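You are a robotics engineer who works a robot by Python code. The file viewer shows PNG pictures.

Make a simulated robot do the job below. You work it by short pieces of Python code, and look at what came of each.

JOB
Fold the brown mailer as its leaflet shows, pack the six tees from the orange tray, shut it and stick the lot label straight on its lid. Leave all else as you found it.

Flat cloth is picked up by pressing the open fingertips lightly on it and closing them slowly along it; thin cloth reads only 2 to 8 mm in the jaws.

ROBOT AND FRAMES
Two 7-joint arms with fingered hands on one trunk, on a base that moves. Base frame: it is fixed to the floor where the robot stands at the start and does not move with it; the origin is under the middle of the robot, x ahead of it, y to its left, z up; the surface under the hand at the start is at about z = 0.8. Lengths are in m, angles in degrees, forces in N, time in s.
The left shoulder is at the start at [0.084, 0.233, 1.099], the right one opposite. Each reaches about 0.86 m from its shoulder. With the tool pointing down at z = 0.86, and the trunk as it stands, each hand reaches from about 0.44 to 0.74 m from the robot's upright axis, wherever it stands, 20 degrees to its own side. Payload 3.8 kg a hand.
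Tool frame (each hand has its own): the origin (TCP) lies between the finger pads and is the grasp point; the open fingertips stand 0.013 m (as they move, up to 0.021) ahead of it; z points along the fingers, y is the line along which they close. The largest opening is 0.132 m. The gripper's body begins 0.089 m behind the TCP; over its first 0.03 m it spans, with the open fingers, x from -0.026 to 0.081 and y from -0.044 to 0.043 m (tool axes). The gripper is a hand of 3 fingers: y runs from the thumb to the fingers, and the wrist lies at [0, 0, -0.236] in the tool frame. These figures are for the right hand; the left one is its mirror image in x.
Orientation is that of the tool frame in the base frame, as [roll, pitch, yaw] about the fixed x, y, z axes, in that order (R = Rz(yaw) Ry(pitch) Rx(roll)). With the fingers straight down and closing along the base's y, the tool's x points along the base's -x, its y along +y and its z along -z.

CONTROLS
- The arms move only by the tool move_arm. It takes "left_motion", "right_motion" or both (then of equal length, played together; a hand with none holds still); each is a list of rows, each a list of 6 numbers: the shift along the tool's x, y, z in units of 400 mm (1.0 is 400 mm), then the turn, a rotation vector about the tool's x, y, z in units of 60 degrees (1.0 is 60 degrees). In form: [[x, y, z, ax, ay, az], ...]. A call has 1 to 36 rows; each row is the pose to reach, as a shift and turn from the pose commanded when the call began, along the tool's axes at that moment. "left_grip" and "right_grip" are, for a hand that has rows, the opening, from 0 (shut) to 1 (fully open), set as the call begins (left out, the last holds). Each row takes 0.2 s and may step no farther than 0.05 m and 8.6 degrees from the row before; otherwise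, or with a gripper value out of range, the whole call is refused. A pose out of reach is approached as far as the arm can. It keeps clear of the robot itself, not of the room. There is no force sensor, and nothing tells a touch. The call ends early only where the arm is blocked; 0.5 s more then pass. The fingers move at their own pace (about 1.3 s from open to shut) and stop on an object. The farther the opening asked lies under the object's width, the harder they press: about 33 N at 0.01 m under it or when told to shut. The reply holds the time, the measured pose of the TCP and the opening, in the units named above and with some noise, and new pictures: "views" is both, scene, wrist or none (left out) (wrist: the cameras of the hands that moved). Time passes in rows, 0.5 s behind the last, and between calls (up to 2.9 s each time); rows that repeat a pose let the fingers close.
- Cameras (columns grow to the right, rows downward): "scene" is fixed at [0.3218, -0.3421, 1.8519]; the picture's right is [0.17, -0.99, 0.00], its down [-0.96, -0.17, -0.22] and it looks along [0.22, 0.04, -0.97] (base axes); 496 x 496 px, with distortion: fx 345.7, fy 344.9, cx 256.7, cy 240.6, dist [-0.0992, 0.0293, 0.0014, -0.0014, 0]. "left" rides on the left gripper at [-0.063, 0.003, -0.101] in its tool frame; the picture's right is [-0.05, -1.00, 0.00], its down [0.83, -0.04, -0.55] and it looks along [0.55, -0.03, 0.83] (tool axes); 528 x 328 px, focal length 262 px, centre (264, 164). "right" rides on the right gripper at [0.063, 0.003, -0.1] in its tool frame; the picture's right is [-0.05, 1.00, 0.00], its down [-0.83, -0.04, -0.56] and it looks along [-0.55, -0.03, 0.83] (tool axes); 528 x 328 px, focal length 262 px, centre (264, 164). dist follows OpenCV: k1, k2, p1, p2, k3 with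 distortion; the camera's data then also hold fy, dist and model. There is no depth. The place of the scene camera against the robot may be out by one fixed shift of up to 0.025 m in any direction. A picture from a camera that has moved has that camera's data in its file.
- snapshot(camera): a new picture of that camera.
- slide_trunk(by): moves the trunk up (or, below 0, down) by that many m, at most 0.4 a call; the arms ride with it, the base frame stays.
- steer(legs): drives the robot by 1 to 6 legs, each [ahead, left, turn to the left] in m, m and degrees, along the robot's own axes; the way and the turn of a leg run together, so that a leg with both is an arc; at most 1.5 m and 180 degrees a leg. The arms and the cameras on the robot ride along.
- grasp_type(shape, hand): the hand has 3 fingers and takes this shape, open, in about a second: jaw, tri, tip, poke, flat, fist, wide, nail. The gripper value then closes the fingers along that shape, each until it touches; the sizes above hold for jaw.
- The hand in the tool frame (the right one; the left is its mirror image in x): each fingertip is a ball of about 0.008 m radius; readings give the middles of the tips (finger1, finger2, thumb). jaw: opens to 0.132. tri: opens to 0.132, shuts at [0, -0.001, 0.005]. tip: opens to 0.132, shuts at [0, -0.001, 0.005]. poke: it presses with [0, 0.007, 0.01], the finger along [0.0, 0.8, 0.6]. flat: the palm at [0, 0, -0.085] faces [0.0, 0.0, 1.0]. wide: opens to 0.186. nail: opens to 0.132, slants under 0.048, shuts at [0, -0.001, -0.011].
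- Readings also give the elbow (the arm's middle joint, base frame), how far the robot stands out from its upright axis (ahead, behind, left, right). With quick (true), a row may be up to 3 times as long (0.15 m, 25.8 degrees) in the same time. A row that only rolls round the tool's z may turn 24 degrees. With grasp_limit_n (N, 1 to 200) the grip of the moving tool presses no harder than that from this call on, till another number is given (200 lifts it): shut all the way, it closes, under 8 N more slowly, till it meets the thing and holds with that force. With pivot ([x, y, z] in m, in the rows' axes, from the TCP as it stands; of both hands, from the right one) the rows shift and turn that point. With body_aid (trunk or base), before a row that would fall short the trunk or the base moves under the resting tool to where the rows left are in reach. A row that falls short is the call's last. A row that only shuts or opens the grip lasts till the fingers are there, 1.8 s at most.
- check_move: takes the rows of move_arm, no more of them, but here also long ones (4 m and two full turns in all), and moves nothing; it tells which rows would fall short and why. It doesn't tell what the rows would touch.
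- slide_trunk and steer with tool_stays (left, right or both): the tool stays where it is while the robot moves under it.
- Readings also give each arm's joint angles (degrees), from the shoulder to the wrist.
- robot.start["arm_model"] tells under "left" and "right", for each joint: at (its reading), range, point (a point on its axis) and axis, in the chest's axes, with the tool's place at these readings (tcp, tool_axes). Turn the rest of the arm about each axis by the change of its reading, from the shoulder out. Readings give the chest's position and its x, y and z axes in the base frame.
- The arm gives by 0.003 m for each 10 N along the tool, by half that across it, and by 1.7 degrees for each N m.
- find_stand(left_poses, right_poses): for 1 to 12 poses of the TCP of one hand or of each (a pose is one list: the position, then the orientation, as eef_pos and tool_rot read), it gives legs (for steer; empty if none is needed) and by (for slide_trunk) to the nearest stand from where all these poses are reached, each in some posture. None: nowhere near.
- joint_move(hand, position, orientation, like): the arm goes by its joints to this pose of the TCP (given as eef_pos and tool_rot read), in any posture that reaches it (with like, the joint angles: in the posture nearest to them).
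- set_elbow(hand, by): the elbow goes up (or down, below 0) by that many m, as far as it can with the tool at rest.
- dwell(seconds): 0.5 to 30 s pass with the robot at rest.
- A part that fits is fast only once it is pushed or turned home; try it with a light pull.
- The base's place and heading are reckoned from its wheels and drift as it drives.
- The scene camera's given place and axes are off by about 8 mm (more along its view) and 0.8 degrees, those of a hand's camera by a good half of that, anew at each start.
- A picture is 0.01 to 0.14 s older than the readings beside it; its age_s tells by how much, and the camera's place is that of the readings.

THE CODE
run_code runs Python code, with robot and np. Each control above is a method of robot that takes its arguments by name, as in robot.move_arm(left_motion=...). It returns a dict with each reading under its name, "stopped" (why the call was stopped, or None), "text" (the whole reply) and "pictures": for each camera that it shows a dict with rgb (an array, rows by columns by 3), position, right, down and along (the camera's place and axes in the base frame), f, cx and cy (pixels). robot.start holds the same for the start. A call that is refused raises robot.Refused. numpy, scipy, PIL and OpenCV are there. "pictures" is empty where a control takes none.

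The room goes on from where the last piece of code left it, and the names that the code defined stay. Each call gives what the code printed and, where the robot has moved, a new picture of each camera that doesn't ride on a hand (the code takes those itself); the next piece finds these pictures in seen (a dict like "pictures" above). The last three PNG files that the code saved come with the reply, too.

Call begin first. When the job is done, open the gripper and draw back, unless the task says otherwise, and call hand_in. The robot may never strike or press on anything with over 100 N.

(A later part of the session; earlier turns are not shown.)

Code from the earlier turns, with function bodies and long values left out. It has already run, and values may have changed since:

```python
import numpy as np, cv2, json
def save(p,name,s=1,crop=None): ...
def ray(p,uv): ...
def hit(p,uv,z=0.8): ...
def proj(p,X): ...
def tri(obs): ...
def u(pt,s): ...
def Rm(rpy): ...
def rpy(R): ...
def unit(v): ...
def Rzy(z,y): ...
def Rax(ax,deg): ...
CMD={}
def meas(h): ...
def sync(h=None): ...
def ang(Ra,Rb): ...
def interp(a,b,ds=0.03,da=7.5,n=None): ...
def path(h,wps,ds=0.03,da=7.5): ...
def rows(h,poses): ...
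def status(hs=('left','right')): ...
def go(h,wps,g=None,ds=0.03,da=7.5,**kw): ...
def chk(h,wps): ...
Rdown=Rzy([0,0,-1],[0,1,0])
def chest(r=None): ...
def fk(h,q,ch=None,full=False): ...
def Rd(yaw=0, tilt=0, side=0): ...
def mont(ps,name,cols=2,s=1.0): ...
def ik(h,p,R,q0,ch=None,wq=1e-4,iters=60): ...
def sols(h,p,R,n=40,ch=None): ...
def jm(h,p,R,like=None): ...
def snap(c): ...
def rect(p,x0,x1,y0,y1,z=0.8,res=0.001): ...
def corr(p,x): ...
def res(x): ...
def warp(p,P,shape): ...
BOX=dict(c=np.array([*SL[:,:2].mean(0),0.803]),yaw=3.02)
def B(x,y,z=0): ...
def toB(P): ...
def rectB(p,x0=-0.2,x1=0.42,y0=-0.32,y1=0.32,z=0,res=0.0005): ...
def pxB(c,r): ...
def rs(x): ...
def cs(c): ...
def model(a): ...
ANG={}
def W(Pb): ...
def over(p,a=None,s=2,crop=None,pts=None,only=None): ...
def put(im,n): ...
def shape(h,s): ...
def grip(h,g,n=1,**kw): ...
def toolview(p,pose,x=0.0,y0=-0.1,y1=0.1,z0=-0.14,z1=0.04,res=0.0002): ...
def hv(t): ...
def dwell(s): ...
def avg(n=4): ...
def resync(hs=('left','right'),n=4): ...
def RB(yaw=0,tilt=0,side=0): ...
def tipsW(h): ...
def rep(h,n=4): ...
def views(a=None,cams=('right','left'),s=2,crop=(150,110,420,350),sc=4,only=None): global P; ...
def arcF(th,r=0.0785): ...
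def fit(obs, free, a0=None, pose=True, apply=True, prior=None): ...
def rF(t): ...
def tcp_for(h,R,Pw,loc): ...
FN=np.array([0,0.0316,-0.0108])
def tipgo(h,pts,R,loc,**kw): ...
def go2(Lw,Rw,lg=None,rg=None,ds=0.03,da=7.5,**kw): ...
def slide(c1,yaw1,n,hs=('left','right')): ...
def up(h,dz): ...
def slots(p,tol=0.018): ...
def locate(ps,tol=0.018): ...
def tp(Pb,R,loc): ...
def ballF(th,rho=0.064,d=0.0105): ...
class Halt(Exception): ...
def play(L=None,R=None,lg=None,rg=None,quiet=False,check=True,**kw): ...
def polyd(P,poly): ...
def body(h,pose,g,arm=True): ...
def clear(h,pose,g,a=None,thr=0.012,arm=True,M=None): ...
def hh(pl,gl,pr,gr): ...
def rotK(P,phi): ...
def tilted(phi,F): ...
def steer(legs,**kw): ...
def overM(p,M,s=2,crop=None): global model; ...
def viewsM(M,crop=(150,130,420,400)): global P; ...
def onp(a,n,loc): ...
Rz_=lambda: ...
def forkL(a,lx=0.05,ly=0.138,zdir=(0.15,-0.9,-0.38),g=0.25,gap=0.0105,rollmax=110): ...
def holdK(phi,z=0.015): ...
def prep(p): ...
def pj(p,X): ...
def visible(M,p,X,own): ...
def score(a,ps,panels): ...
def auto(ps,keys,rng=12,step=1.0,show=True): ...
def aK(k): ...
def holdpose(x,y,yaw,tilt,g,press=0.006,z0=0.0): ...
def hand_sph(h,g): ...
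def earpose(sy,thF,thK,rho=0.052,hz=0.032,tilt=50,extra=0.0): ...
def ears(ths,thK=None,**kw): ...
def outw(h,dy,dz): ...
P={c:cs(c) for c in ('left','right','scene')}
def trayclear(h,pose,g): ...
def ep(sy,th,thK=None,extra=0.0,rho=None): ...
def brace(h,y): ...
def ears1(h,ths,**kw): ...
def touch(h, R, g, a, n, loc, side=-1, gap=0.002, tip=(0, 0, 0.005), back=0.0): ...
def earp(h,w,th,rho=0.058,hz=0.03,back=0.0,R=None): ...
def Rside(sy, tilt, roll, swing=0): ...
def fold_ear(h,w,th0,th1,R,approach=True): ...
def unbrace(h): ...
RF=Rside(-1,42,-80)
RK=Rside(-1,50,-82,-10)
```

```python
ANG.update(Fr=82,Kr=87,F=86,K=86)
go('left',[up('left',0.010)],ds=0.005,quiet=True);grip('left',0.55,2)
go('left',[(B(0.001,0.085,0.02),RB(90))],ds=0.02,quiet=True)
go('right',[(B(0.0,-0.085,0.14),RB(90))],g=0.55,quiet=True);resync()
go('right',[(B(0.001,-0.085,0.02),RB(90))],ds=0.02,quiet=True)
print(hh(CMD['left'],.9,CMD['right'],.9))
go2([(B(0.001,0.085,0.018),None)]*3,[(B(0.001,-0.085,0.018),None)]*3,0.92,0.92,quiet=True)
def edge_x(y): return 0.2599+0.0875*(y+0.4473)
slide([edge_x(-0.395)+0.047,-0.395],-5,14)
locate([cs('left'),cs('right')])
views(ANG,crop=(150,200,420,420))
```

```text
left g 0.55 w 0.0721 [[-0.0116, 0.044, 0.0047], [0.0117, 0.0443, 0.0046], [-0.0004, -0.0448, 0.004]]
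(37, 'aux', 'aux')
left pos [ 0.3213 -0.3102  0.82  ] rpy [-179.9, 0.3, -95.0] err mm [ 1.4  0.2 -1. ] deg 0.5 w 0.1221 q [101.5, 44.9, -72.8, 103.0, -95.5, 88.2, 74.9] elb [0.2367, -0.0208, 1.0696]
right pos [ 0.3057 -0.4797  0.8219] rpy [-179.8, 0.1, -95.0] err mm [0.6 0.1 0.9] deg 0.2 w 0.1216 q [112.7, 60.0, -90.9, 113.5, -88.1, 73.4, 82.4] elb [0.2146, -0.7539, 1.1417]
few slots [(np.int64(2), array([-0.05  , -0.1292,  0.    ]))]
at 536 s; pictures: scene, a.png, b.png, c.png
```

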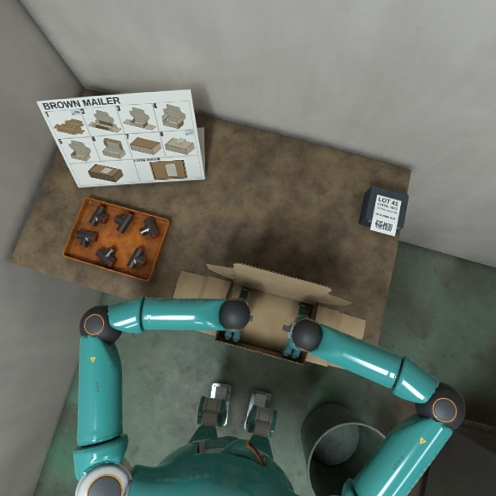

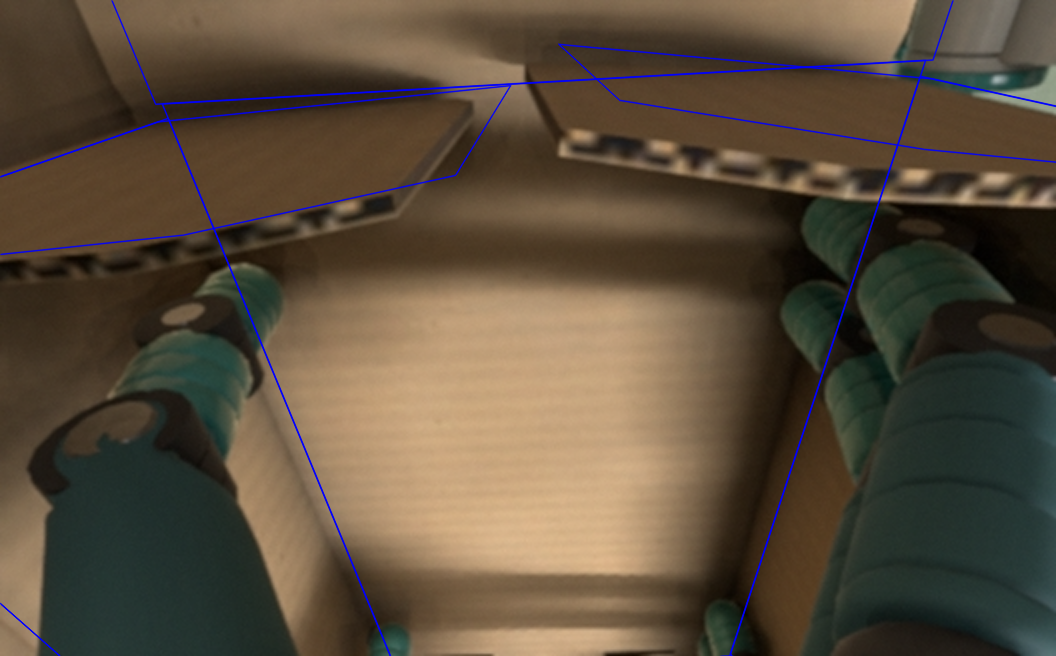

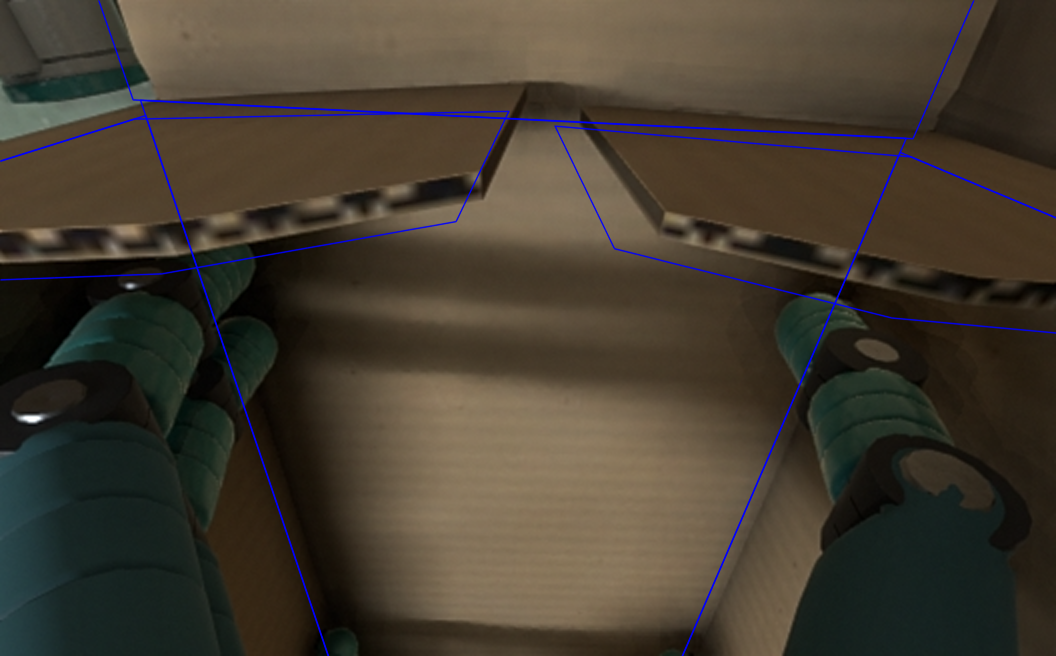

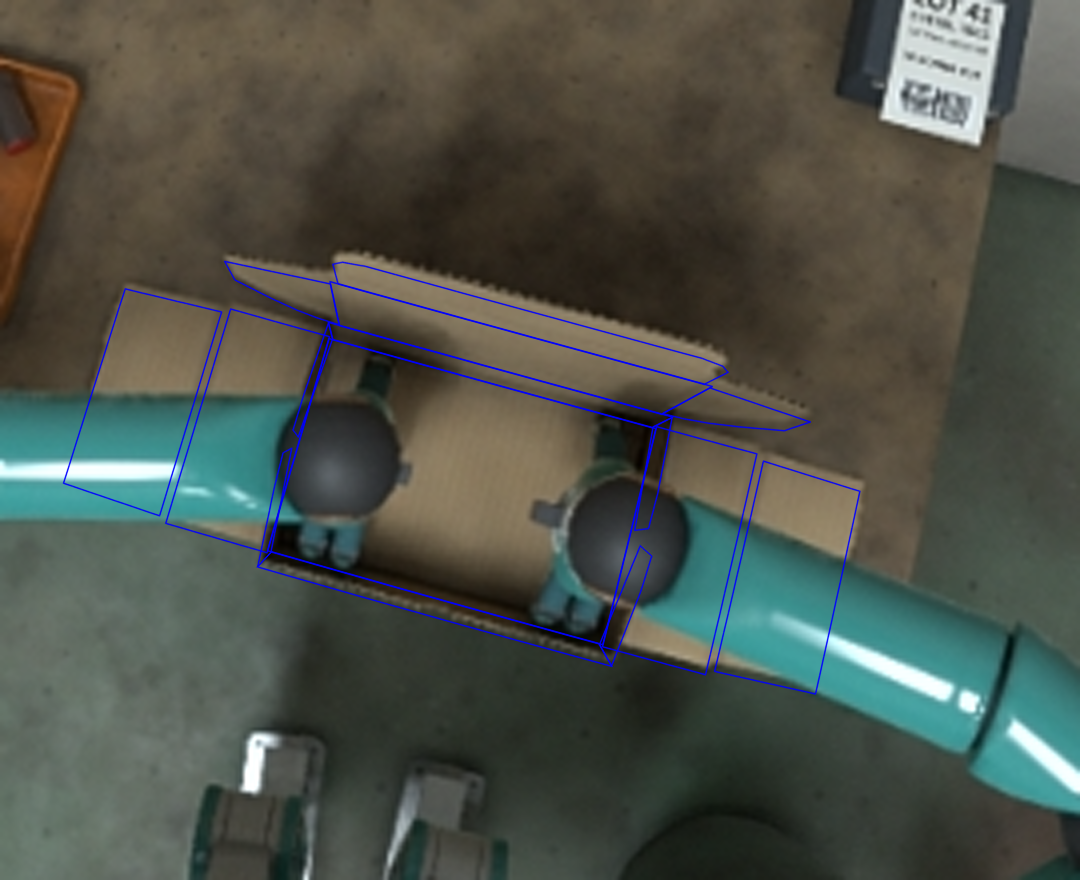

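```python
BOX['c']=BOX['c']+[0.004,0.002,0]
grip('left',0.8,2)
go('left',[(B(0.0,0.075,0.018),None),(B(0.0,0.075,0.0085),None)],ds=0.005,quiet=True);rep('left',2)
grip('right',0.55,2);go('right',[up('right',0.11)],quiet=True)
go('right',[(B(-0.03,-0.25,0.15),RB(120,0)),(B(-0.06,-0.28,0.13),RB(180,-15,-15))],g=1,quiet=True)
shape('right','nail');grip('right',0.36,2)
views(ANG,cams=('right',),crop=(150,200,420,420));save(P['right'],'b.png',2)
```

```text
left g 0.8 w 0.0998 [[-0.0119, 0.0585, 0.0062], [0.0118, 0.0587, 0.0053], [-0.0003, -0.0597, 0.0053]]
left cmd [0.     0.075  0.0085] meas [0.0009 0.0759 0.014 ] d [0.9 0.9 5.5] rot [-0.4  0.1 -0. ] tipsB [[-0.0604, 0.0877, 0.0094], [-0.0598, 0.0642, 0.0095], [0.0631, 0.0756, 0.0092]]
right g 0.55 w 0.072 [[0.0121, 0.0437, 0.0048], [-0.0126, 0.0442, 0.0045], [0.0006, -0.046, 0.004]]
right nail 0.1312 [[0.0119, 0.0744, 0.0047], [-0.0123, 0.0742, 0.0055], [0.0002, -0.0749, 0.0041]]
right g 0.36 w 0.0483 [[0.012, 0.0295, -0.0111], [-0.0116, 0.0311, -0.0115], [0.0002, -0.0333, -0.0099]]
at 550 s; pictures: scene, a.png, c.png, b.png
```

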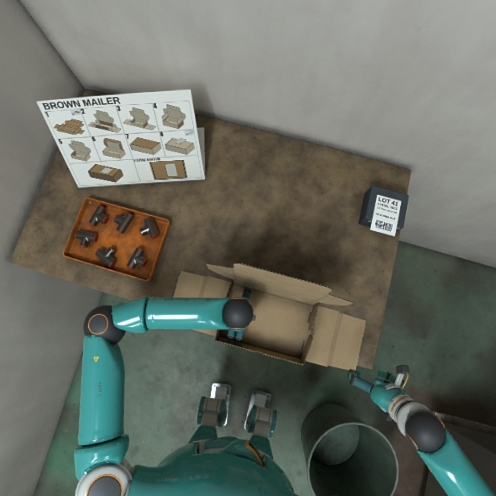

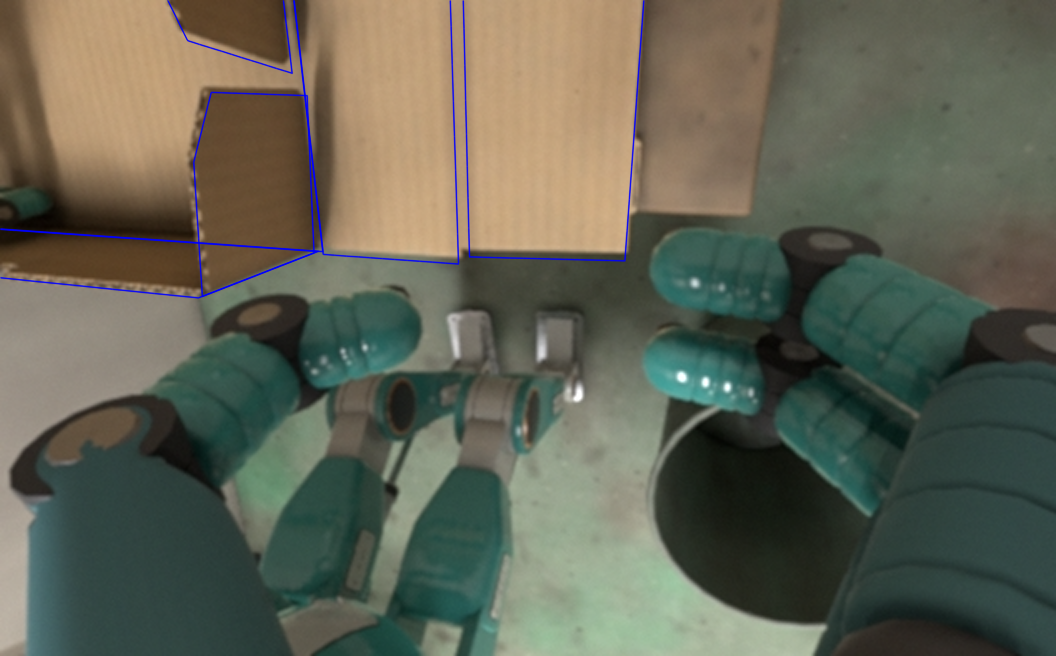

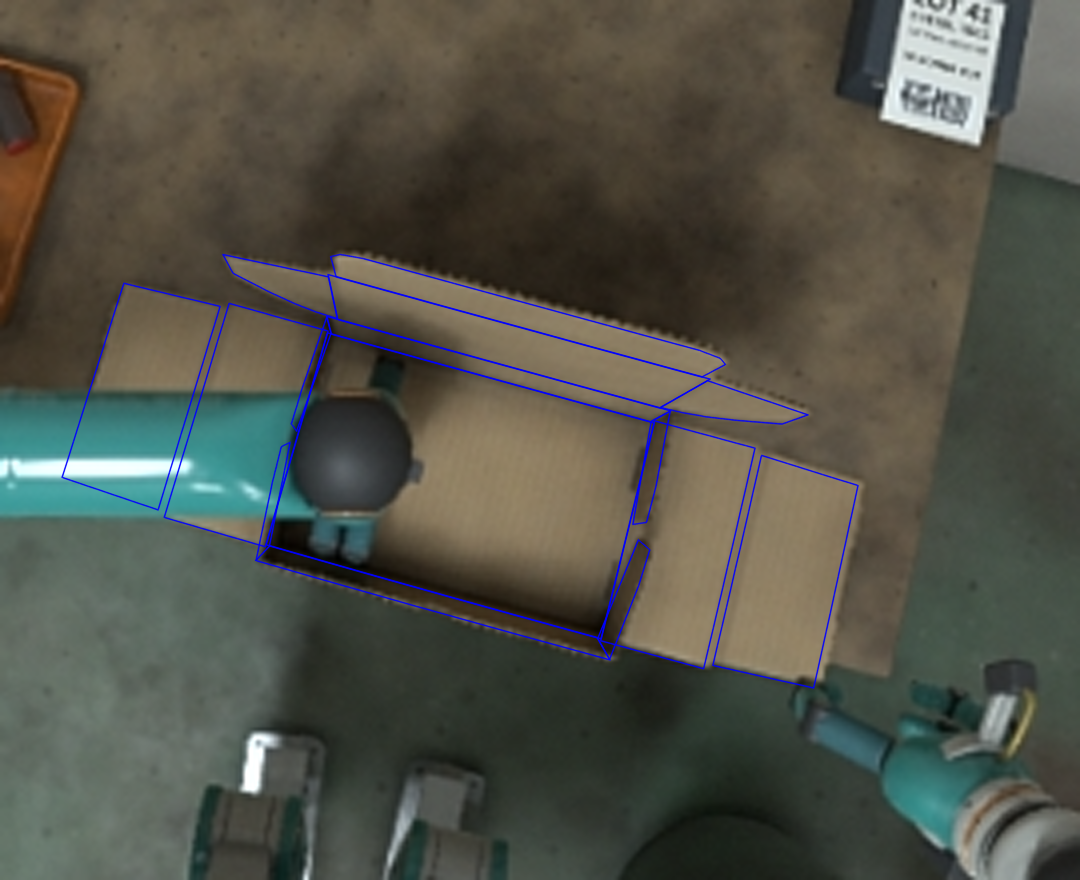

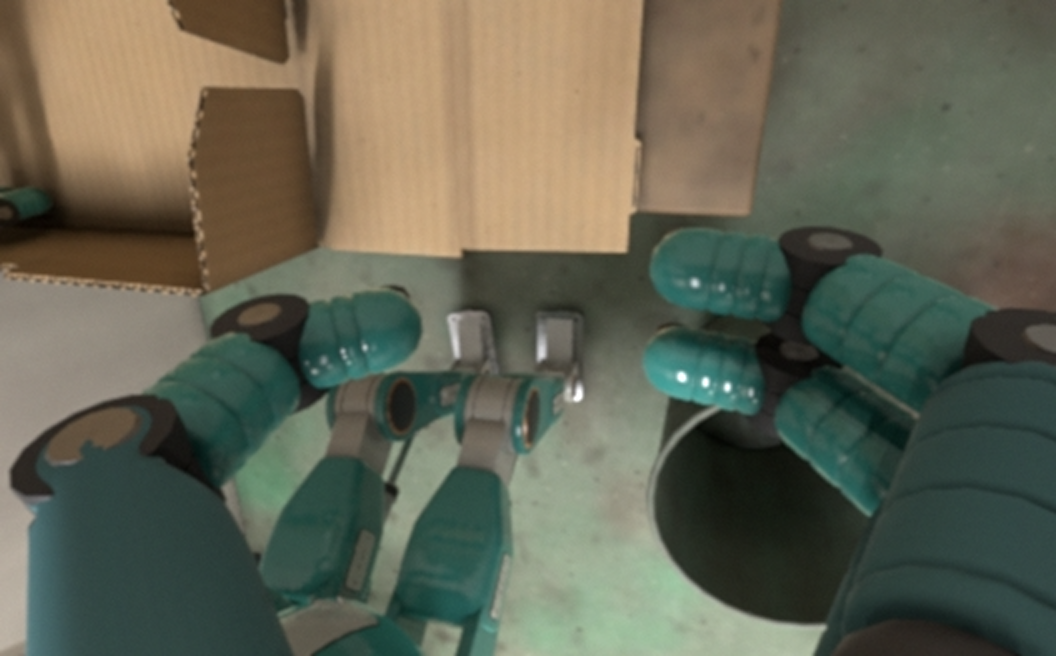

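```python
fit([(P['right'],u((628,252),2),'Ir',1),(P['right'],u((461,257),2),'Sr',1),(P['right'],u((641,10),2),'Ir',(1,2)),(P['scene'],u((124,284),4)+[150,200],'Il',2),(P['scene'],u((861,481),4)+[150,200],'Ir',2)],[])
print('table edge',toB(hit(P['right'],[u((650,212),2),u((748,214),2)],0.8)))
def sidepath(h,S,I,x,rho,lean,tilt=12,back=0.0):
    sy=1 if h=='left' else -1;m=h[0];a=dict(ANG,**{'S'+m:S,'I'+m:I})
    R=Rz_()@Rax([1,0,0],-sy*lean)@Rax([0,1,0],-tilt)@(Rdown if sy>0 else Rax([0,0,1],180)@Rdown)
    return touch(h,R,'nail',a,'I'+m,(x,sy*rho),gap=0.0025,tip=FN,back=back),a
PL=[(0,0,-0.0805,0.062,28,0),(8,3,-0.0805,0.062,28,0),(15,6,-0.06,0.06,28,5),(30,10,-0.03,0.058,25,10),(60,15,-0.02,0.055,20,15),(90,20,-0.02,0.052,20,15),(91,50,-0.02,0.05,20,15),(91,80,-0.02,0.048,15,15),(91,100,-0.02,0.048,5,15),(91,120,-0.02,0.048,0,15)]
for S,I,x,rho,lean,tilt in PL:
    p,a=sidepath('right',S,I,x,rho,lean,tilt);print(S,I,toB(p[0]+p[1]@FN),clear('right',p,'nail',a,0.015),hh(meas('left'),.8,p,'nail'))
print(chk('right',[sidepath('right',*q)[0] for q in PL]))
```

```text
{} box [ 0.3168 -0.3936  0.803 ] -4.47 res [-0.2 -0.1 -0.4  0.1 -0.9 -0.4  0.1 -0.7 -0.3]
table edge [[-0.0582 -0.2975 -0.003 ]
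 [-0.0577 -0.3385 -0.003 ]]
0 0 [-0.0805 -0.2745 -0.1737] {'Ir': (2, 'neck'), 'table': (-184, 'f2')} (271, 'f3', 't1')
8 3 [-0.0805 -0.299  -0.1127] {'Ir': (2, 'palm'), 'table': (-123, 'f2')} (280, 'f3', 't1')
15 6 [-0.06   -0.3084 -0.0679] {'Ir': (2, 'palm'), 'table': (-79, 'f2')} (279, 'aux', 't1')
30 10 [-0.03   -0.3219 -0.0112] {'Ir': (2, 't1'), 'table': (-22, 'f2')} (264, 'aux', 't1')
60 15 [-0.02   -0.2789  0.1012] {'Ir': (2, 't2')} (203, 'aux', 't2')
90 20 [-0.02   -0.1209  0.1375] {'Ir': (3, 'f3')} (51, 'aux', 't2')
91 50 [-0.02   -0.0936  0.1257] {'Ir': (3, 'f3')} (23, 'aux', 't2')
91 80 [-0.02   -0.0774  0.1038] {'Ir': (3, 'f3')} (8, 'aux', 't2')
91 100 [-0.02   -0.0722  0.0867] {'Ir': (3, 'f2')} (7, 'aux', 't1')
91 120 [-0.02   -0.07    0.0738] {'Ir': (3, 'f2')} (12, 'palm', 't1')
every row is in reach
right fingertips at the last pose, as now bent (base frame): [[0.303, -0.462, 0.881], [0.28, -0.46, 0.875], [0.297, -0.397, 0.877]]
at 550 s; pictures: scene
```

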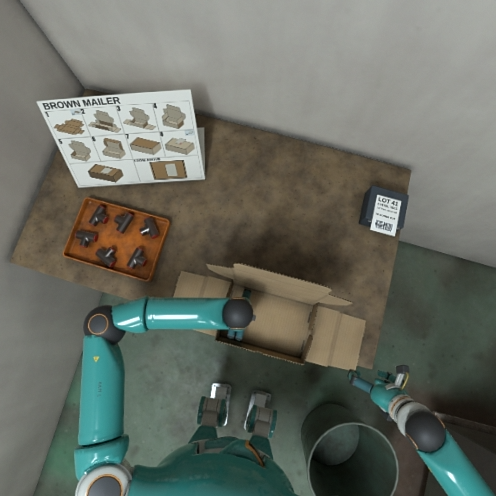

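```python
def touch(h,R,g,a,n,loc,side=-1,gap=0.002,tip=(0,0,0.005),back=0.0,parts=None,s0=0.06):
    M=model(a);Rp,t=M['_'+n];nb=Rp[:,2]*side;C,r,tag=hand_sph(h,g)
    if parts: k=[i for i,x in enumerate(tag) if x in parts];C=C[k];r=r[k]
    Rb=Rz_().T@R;C=(C-np.array(tip))@Rb.T
    P0=Rp@np.array([*loc,0])+t;s=s0
    for i in range(40):
        d=(polyd(C+P0+nb*s,M[n])-r).min()-gap
        if abs(d)<1e-4:break
        s-=d*0.9
    return tp(P0+nb*(s+back),R,tip)
def Rfork(h,lean,tilt):
    sy=1 if h=='left' else -1
    return Rz_()@Rax([1,0,0],-sy*lean)@Rax([0,1,0],-tilt)@(Rdown if sy>0 else Rax([0,0,1],180)@Rdown)
def sidepath(h,S,I,x,rho,lean,tilt=12,back=0.0):
    sy=1 if h=='left' else -1;m=h[0];a=dict(ANG,**{'S'+m:S,'I'+m:I})
    return touch(h,Rfork(h,lean,tilt),'nail',a,'I'+m,(x,sy*rho),gap=0.0025,tip=FN,back=back,parts=('f3',),s0=0.025),a
PL=[(0,0,-0.082,0.062,28,0),(8,3,-0.082,0.062,28,0),(15,6,-0.06,0.06,28,3),(30,10,-0.03,0.058,25,10),(45,12,-0.02,0.056,22,15),(60,15,-0.02,0.055,20,15),(75,18,-0.02,0.053,20,15),(90,20,-0.02,0.052,20,15),(91,50,-0.02,0.05,20,15),(91,80,-0.02,0.048,15,15),(91,100,-0.02,0.048,5,15),(91,115,-0.02,0.048,-5,15)]
Lb=holdpose(0.0,0.088,90,-8,0.8,0.005)
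print(clear('left',Lb,.8))
for q in PL:
    p,a=sidepath('right',*q);print(q[:2],toB(p[0]+p[1]@FN),clear('right',p,'nail',a,0.015),hh(Lb,.8,p,'nail'))
```

```text
{'base': (-6, 'f3'), 'F': (4, 'f2'), 'Fl': (7, 'f1'), 'K': (10, 't2'), 'table': (-3, 'f3')}
(0, 0) [-0.082  -0.2745 -0.0107] {'Ir': (3, 'f3'), 'table': (-21, 'f2')} (261, 'aux', 't1')
(8, 3) [-0.082  -0.2746  0.0132] {'Ir': (3, 'f3'), 'table': (3, 'f2')} (256, 'aux', 't1')
(15, 6) [-0.06   -0.2695  0.0333] {'Ir': (3, 'f3')} (242, 'aux', 't1')
(30, 10) [-0.03   -0.2528  0.0711] {'Ir': (3, 'f3')} (214, 'aux', 't2')
(45, 12) [-0.02   -0.2272  0.101 ] {'Ir': (3, 'f3')} (183, 'aux', 't2')
(60, 15) [-0.02   -0.1943  0.1238] {'Ir': (3, 'f3')} (149, 'aux', 't2')
(75, 18) [-0.02   -0.1579  0.1353] {'Ir': (3, 'f3')} (115, 'aux', 't2')
(90, 20) [-0.02   -0.1209  0.1375] {'Ir': (3, 'f3')} (80, 'aux', 't2')
(91, 50) [-0.02   -0.0935  0.1257] {'Ir': (3, 'f3')} (52, 'aux', 't2')
(91, 80) [-0.02   -0.0774  0.1038] {'Ir': (3, 'f3')} (33, 'aux', 't2')
(91, 100) [-0.02   -0.0723  0.0861] {'Ir': (2, 'f2')} (23, 'aux', 't1')
(91, 115) [-0.02   -0.0721  0.0735] {'Ir': (1, 'f2')} (34, 'aux', 't1')
at 550 s; pictures: none, as the robot has not moved
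```

```python
go('left',[up('left',0.012)],ds=0.006,quiet=True);go('left',[(Lb[0]+[0,0,0.012],Lb[1])],ds=0.01,quiet=True);go('left',[Lb],ds=0.005,quiet=True);rep('left',2)
R=Rfork('right',28,0)
go('right',[tp((-0.083,-0.31,0.04),R,FN)],quiet=True);resync(['right'])
go('right',[tp((-0.083,-0.308,-0.0145),R,FN)],ds=0.015,quiet=True)
i0=over(cs('right'),ANG,1.2)
go('right',[tp((-0.082,-0.2745,-0.0145),R,FN)],ds=0.01,quiet=True);i1=over(cs('right'),ANG,1.2)
go('right',[sidepath('right',*q)[0] for q in PL[:2]],ds=0.008,quiet=True);i2=over(cs('right'),dict(ANG,Sr=8,Ir=3),1.2)
go('right',[sidepath('right',*q)[0] for q in PL[2:4]],ds=0.012,quiet=True);i3=over(cs('right'),dict(ANG,Sr=30,Ir=10),1.2)
mont([i0,i1,i2,i3],'a.png');put(over(cs('scene'),dict(ANG,Sr=30,Ir=10),4,(150,200,420,420)),'c.png')
```

```text
left cmd [-0.      0.088   0.0082] meas [0.     0.088  0.0151] d [ 0.  -0.   6.9] rot [ 0.2 -0.4 -0.1] tipsB [[-0.0613, 0.0996, 0.0091], [-0.0603, 0.0757, 0.0123], [0.0621, 0.0872, 0.0103]]
at 563 s; pictures: scene, a.png, c.png
```

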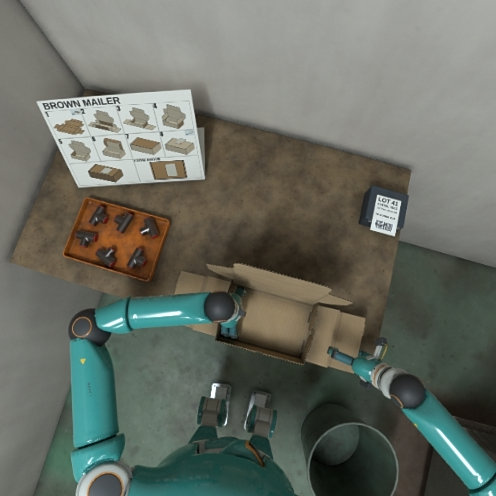

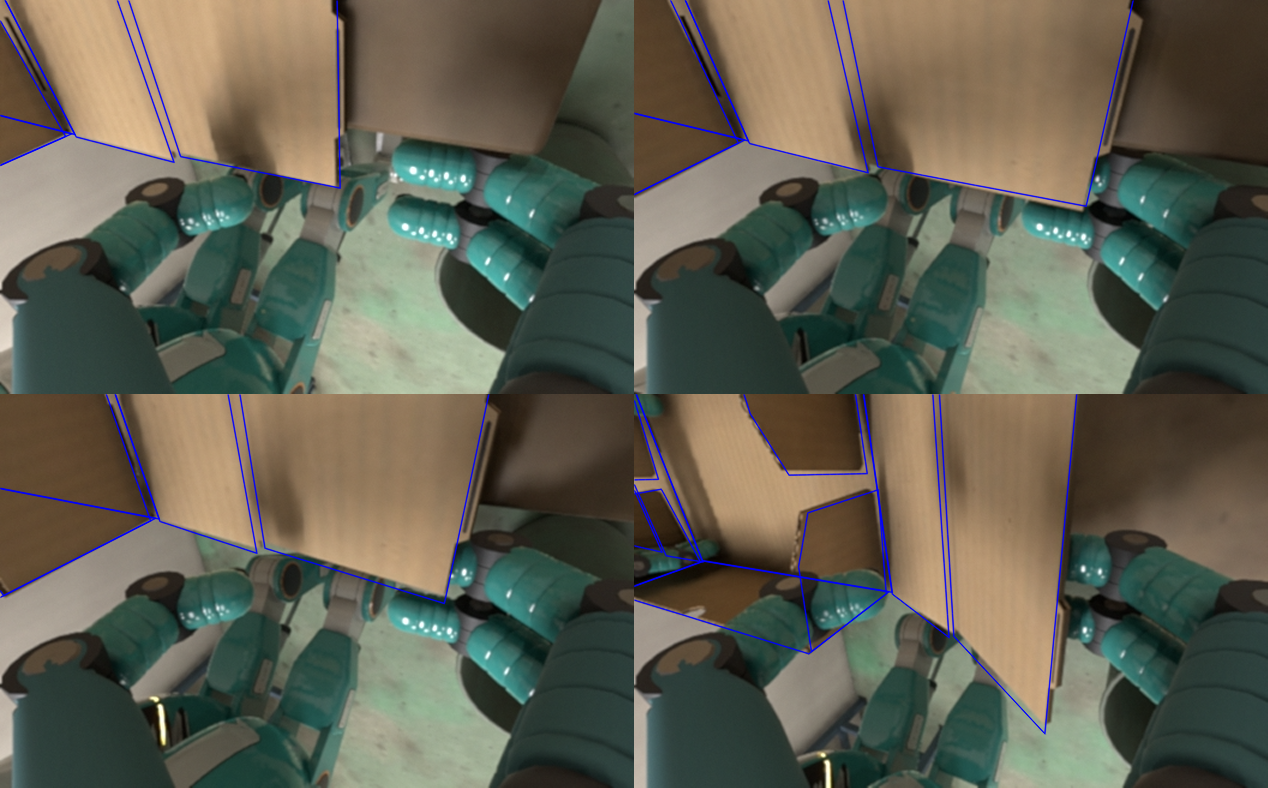

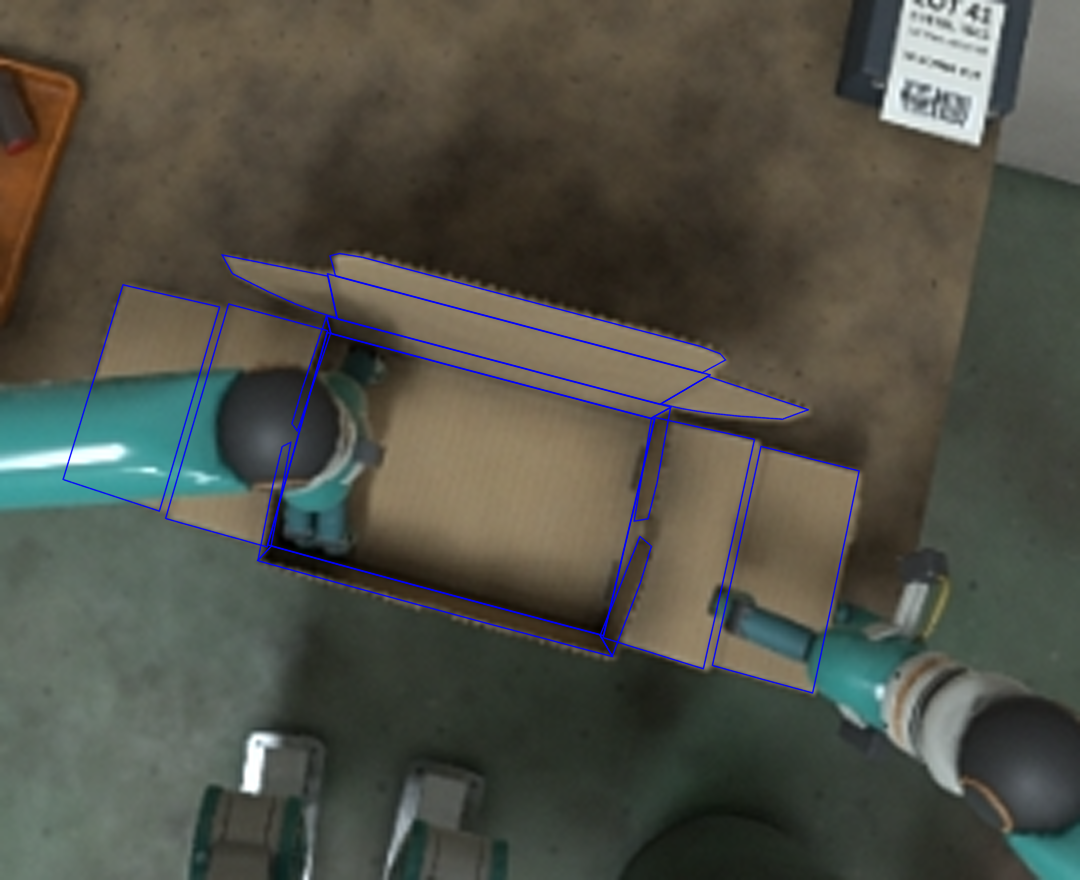

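```python
status()
print(PL)
print(ANG)
import inspect
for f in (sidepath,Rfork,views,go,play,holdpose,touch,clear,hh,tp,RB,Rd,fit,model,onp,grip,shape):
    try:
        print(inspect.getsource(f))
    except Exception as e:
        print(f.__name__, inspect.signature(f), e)
views(ANG,crop=(150,200,420,420))
```

```text
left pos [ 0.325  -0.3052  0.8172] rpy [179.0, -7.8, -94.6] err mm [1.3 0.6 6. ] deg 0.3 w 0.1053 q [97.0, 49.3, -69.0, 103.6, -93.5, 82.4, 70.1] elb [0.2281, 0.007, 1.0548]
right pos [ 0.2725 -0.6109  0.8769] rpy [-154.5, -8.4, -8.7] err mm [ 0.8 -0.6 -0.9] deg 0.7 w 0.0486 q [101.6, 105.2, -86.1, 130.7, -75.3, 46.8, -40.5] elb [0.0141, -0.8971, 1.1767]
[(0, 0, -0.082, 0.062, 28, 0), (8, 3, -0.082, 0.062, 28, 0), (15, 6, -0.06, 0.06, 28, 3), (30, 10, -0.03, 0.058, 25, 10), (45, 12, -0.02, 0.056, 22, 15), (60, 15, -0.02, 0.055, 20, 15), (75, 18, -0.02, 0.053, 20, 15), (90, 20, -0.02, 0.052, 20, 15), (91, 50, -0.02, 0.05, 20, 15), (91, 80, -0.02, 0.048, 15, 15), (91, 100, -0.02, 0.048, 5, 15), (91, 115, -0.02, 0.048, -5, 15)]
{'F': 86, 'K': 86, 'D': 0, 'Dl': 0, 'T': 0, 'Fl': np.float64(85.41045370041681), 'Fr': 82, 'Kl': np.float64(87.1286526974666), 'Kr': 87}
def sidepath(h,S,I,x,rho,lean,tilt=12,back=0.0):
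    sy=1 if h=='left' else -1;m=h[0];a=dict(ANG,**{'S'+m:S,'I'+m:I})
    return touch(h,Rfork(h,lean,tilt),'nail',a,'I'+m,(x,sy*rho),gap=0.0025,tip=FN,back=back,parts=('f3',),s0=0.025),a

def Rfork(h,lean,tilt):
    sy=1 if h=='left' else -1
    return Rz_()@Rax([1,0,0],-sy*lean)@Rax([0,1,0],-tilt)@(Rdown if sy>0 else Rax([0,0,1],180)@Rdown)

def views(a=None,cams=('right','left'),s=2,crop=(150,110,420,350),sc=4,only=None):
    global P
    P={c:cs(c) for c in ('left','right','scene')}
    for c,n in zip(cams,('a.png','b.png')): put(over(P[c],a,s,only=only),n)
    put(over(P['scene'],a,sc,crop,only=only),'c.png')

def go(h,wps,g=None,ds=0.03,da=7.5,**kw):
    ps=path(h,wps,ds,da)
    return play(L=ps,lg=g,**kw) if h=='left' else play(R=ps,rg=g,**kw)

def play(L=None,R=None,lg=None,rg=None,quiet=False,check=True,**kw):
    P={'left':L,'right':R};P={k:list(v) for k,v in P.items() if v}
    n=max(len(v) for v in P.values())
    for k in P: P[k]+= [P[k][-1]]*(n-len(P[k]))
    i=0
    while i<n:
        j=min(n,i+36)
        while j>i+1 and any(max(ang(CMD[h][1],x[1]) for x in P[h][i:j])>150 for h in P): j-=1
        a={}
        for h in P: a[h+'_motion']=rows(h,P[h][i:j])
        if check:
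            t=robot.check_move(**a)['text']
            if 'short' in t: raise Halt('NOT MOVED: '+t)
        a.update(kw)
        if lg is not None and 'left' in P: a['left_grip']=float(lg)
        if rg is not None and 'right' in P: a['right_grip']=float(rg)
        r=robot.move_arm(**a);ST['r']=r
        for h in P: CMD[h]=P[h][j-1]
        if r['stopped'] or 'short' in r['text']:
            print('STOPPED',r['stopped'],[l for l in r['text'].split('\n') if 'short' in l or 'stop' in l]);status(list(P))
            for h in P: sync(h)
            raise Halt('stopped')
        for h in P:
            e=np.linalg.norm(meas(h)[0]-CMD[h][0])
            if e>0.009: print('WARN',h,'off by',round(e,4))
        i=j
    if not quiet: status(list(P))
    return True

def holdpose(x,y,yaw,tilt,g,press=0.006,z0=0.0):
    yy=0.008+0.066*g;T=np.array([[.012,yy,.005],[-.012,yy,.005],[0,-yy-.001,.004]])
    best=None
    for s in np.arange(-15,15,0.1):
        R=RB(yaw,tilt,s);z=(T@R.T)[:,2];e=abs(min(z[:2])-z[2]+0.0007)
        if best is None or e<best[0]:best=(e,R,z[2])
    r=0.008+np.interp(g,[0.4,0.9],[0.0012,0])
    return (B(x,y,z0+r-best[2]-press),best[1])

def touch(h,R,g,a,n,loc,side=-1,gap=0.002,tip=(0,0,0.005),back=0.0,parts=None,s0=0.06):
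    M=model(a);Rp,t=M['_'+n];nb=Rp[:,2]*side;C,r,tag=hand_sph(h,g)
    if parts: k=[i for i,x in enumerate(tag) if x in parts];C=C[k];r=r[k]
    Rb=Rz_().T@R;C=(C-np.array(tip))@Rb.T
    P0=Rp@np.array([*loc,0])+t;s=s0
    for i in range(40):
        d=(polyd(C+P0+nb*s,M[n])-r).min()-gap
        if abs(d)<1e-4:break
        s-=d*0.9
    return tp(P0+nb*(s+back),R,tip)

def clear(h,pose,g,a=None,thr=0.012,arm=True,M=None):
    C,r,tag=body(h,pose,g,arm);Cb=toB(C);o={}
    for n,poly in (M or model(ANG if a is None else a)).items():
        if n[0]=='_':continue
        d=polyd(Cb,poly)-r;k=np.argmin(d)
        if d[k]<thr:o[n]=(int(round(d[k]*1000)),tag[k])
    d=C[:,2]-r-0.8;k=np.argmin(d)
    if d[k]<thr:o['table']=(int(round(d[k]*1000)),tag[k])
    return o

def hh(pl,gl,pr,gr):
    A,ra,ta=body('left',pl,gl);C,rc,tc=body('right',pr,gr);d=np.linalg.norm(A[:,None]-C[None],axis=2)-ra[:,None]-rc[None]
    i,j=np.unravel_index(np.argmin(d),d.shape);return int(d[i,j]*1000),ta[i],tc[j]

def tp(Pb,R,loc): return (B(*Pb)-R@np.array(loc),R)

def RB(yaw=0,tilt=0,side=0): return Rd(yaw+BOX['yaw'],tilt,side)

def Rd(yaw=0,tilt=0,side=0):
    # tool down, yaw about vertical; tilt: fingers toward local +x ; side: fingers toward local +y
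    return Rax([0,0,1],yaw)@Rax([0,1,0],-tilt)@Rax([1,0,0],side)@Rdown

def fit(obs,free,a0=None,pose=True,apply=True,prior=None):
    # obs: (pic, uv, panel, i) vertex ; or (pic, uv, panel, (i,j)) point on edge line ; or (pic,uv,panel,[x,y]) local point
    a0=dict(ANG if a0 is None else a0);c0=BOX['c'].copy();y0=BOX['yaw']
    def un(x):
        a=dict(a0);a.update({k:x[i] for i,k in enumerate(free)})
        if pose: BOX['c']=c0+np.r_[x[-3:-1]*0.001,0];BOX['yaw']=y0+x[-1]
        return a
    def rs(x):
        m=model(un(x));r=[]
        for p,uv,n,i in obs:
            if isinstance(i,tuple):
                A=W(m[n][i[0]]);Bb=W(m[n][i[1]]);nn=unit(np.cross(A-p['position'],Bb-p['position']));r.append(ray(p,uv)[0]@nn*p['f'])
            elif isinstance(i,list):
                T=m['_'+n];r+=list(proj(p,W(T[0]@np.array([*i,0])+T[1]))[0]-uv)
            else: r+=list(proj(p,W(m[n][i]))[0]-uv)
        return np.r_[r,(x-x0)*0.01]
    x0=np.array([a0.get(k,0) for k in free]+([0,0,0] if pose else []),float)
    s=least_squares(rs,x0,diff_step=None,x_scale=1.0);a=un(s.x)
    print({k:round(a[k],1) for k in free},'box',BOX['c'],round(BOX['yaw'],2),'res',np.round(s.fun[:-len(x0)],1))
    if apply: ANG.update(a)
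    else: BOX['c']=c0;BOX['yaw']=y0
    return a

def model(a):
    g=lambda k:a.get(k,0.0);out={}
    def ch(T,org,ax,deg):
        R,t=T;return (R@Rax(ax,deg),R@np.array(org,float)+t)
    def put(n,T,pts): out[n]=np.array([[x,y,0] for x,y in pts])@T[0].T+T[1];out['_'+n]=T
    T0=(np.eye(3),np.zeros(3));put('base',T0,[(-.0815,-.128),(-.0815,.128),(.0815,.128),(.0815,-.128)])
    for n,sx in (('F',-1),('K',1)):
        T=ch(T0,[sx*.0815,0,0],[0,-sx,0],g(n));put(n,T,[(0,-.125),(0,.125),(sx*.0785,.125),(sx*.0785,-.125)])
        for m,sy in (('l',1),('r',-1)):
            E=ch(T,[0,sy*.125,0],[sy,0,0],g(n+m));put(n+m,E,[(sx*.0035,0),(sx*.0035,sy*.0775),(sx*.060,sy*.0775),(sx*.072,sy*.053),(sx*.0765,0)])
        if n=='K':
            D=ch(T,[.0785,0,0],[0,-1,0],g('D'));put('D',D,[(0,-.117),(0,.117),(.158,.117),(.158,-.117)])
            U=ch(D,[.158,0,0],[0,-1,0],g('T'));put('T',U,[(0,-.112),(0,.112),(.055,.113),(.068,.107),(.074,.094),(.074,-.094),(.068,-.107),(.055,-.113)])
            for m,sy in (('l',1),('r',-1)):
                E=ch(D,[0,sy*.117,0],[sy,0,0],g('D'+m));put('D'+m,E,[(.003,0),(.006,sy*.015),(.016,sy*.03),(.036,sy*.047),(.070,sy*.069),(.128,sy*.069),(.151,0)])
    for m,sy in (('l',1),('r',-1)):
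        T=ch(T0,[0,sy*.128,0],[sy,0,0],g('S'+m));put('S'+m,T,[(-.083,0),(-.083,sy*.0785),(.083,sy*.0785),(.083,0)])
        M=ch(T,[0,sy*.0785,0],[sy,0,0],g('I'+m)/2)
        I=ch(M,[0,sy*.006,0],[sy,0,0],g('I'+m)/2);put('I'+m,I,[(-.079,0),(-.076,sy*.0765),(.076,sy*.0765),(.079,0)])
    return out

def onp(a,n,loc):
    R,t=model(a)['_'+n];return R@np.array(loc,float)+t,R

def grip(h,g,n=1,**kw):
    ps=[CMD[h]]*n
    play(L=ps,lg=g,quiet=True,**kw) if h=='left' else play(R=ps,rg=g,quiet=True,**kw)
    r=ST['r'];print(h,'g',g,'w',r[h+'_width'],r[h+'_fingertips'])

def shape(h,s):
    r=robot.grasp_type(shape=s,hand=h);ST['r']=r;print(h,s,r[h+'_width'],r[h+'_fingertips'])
at 563 s; pictures: a.png, b.png, c.png
```

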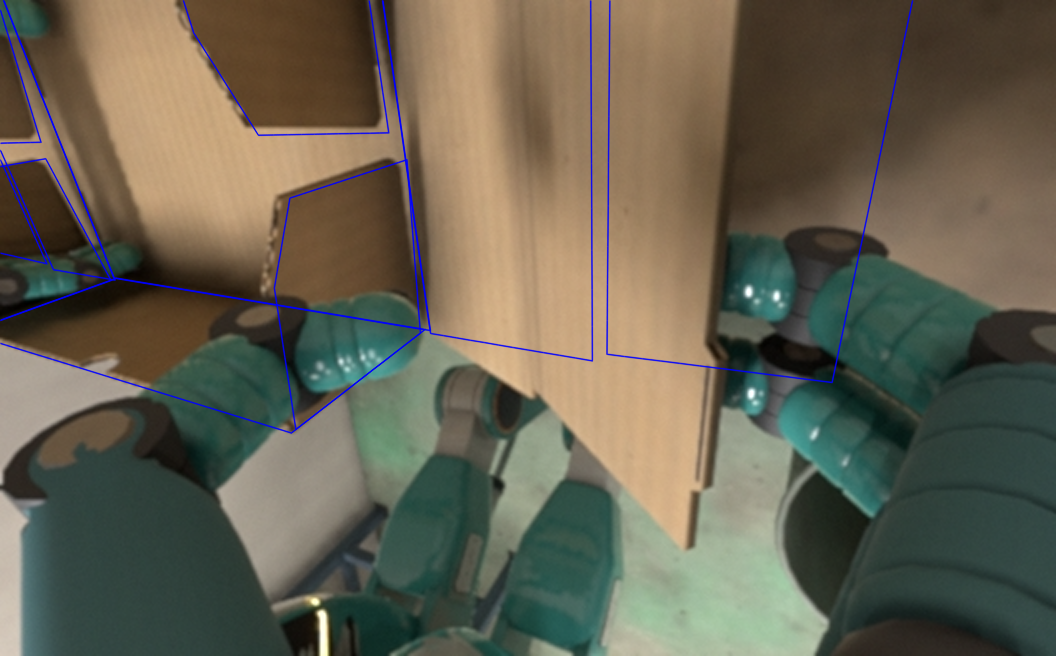

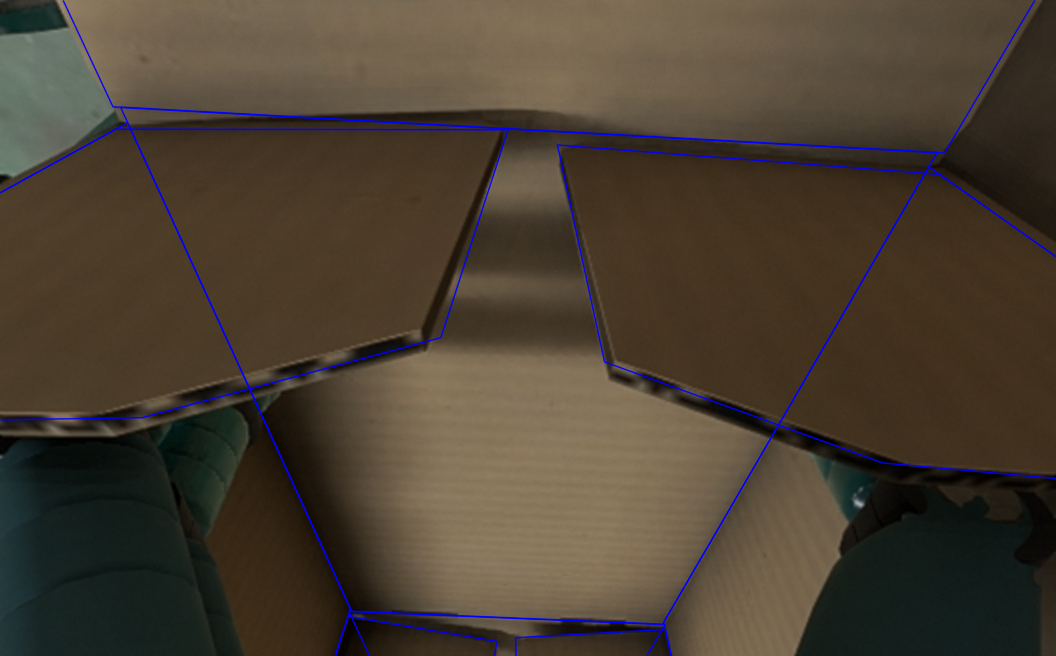

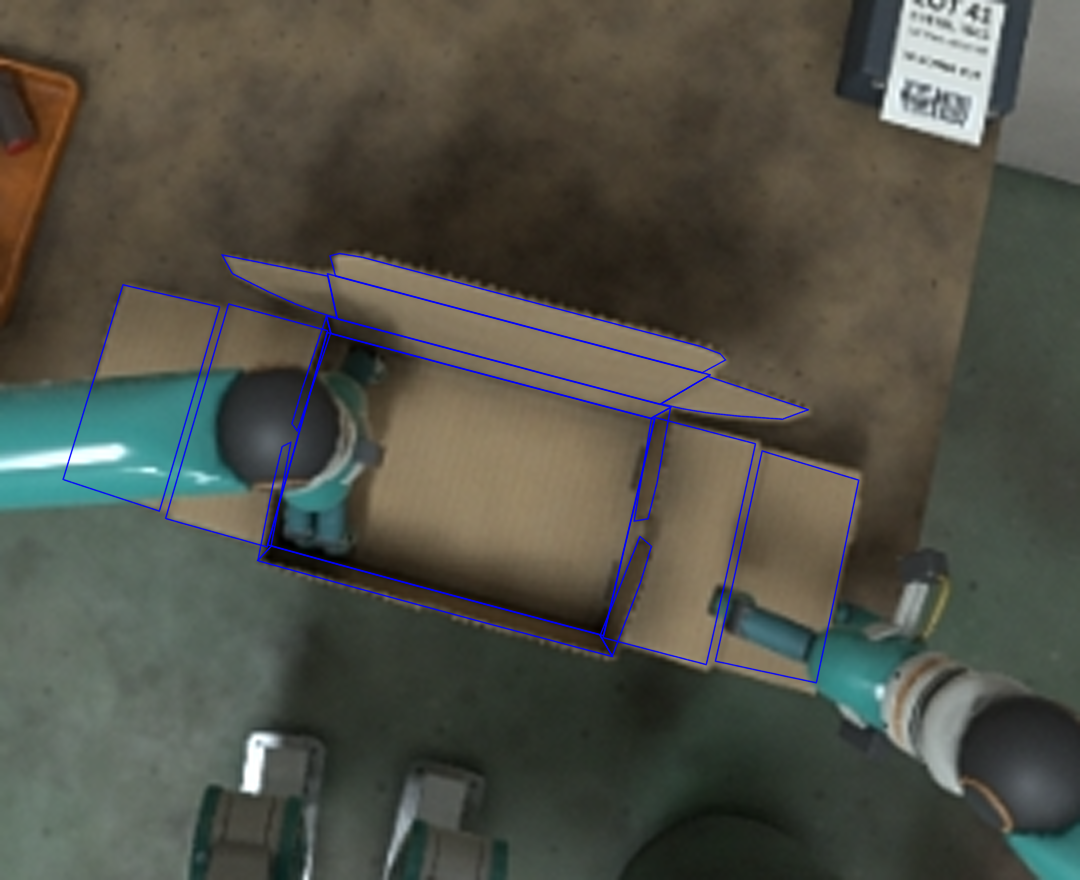

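```python
go('right',[sidepath('right',*q)[0] for q in PL[4:8]],ds=0.012)
a=dict(ANG,Sr=90,Ir=20)
views(a,crop=(150,200,420,420))
```

```text
right pos [ 0.2922 -0.4791  0.9424] rpy [-159.0, -14.0, -9.8] err mm [-0.7  0.5  0.9] deg 0.4 w 0.0484 q [116.3, 81.5, -80.6, 133.3, -90.6, 61.1, -1.6] elb [0.1293, -0.8344, 1.1874]
at 567 s; pictures: scene, a.png, b.png, c.png
```

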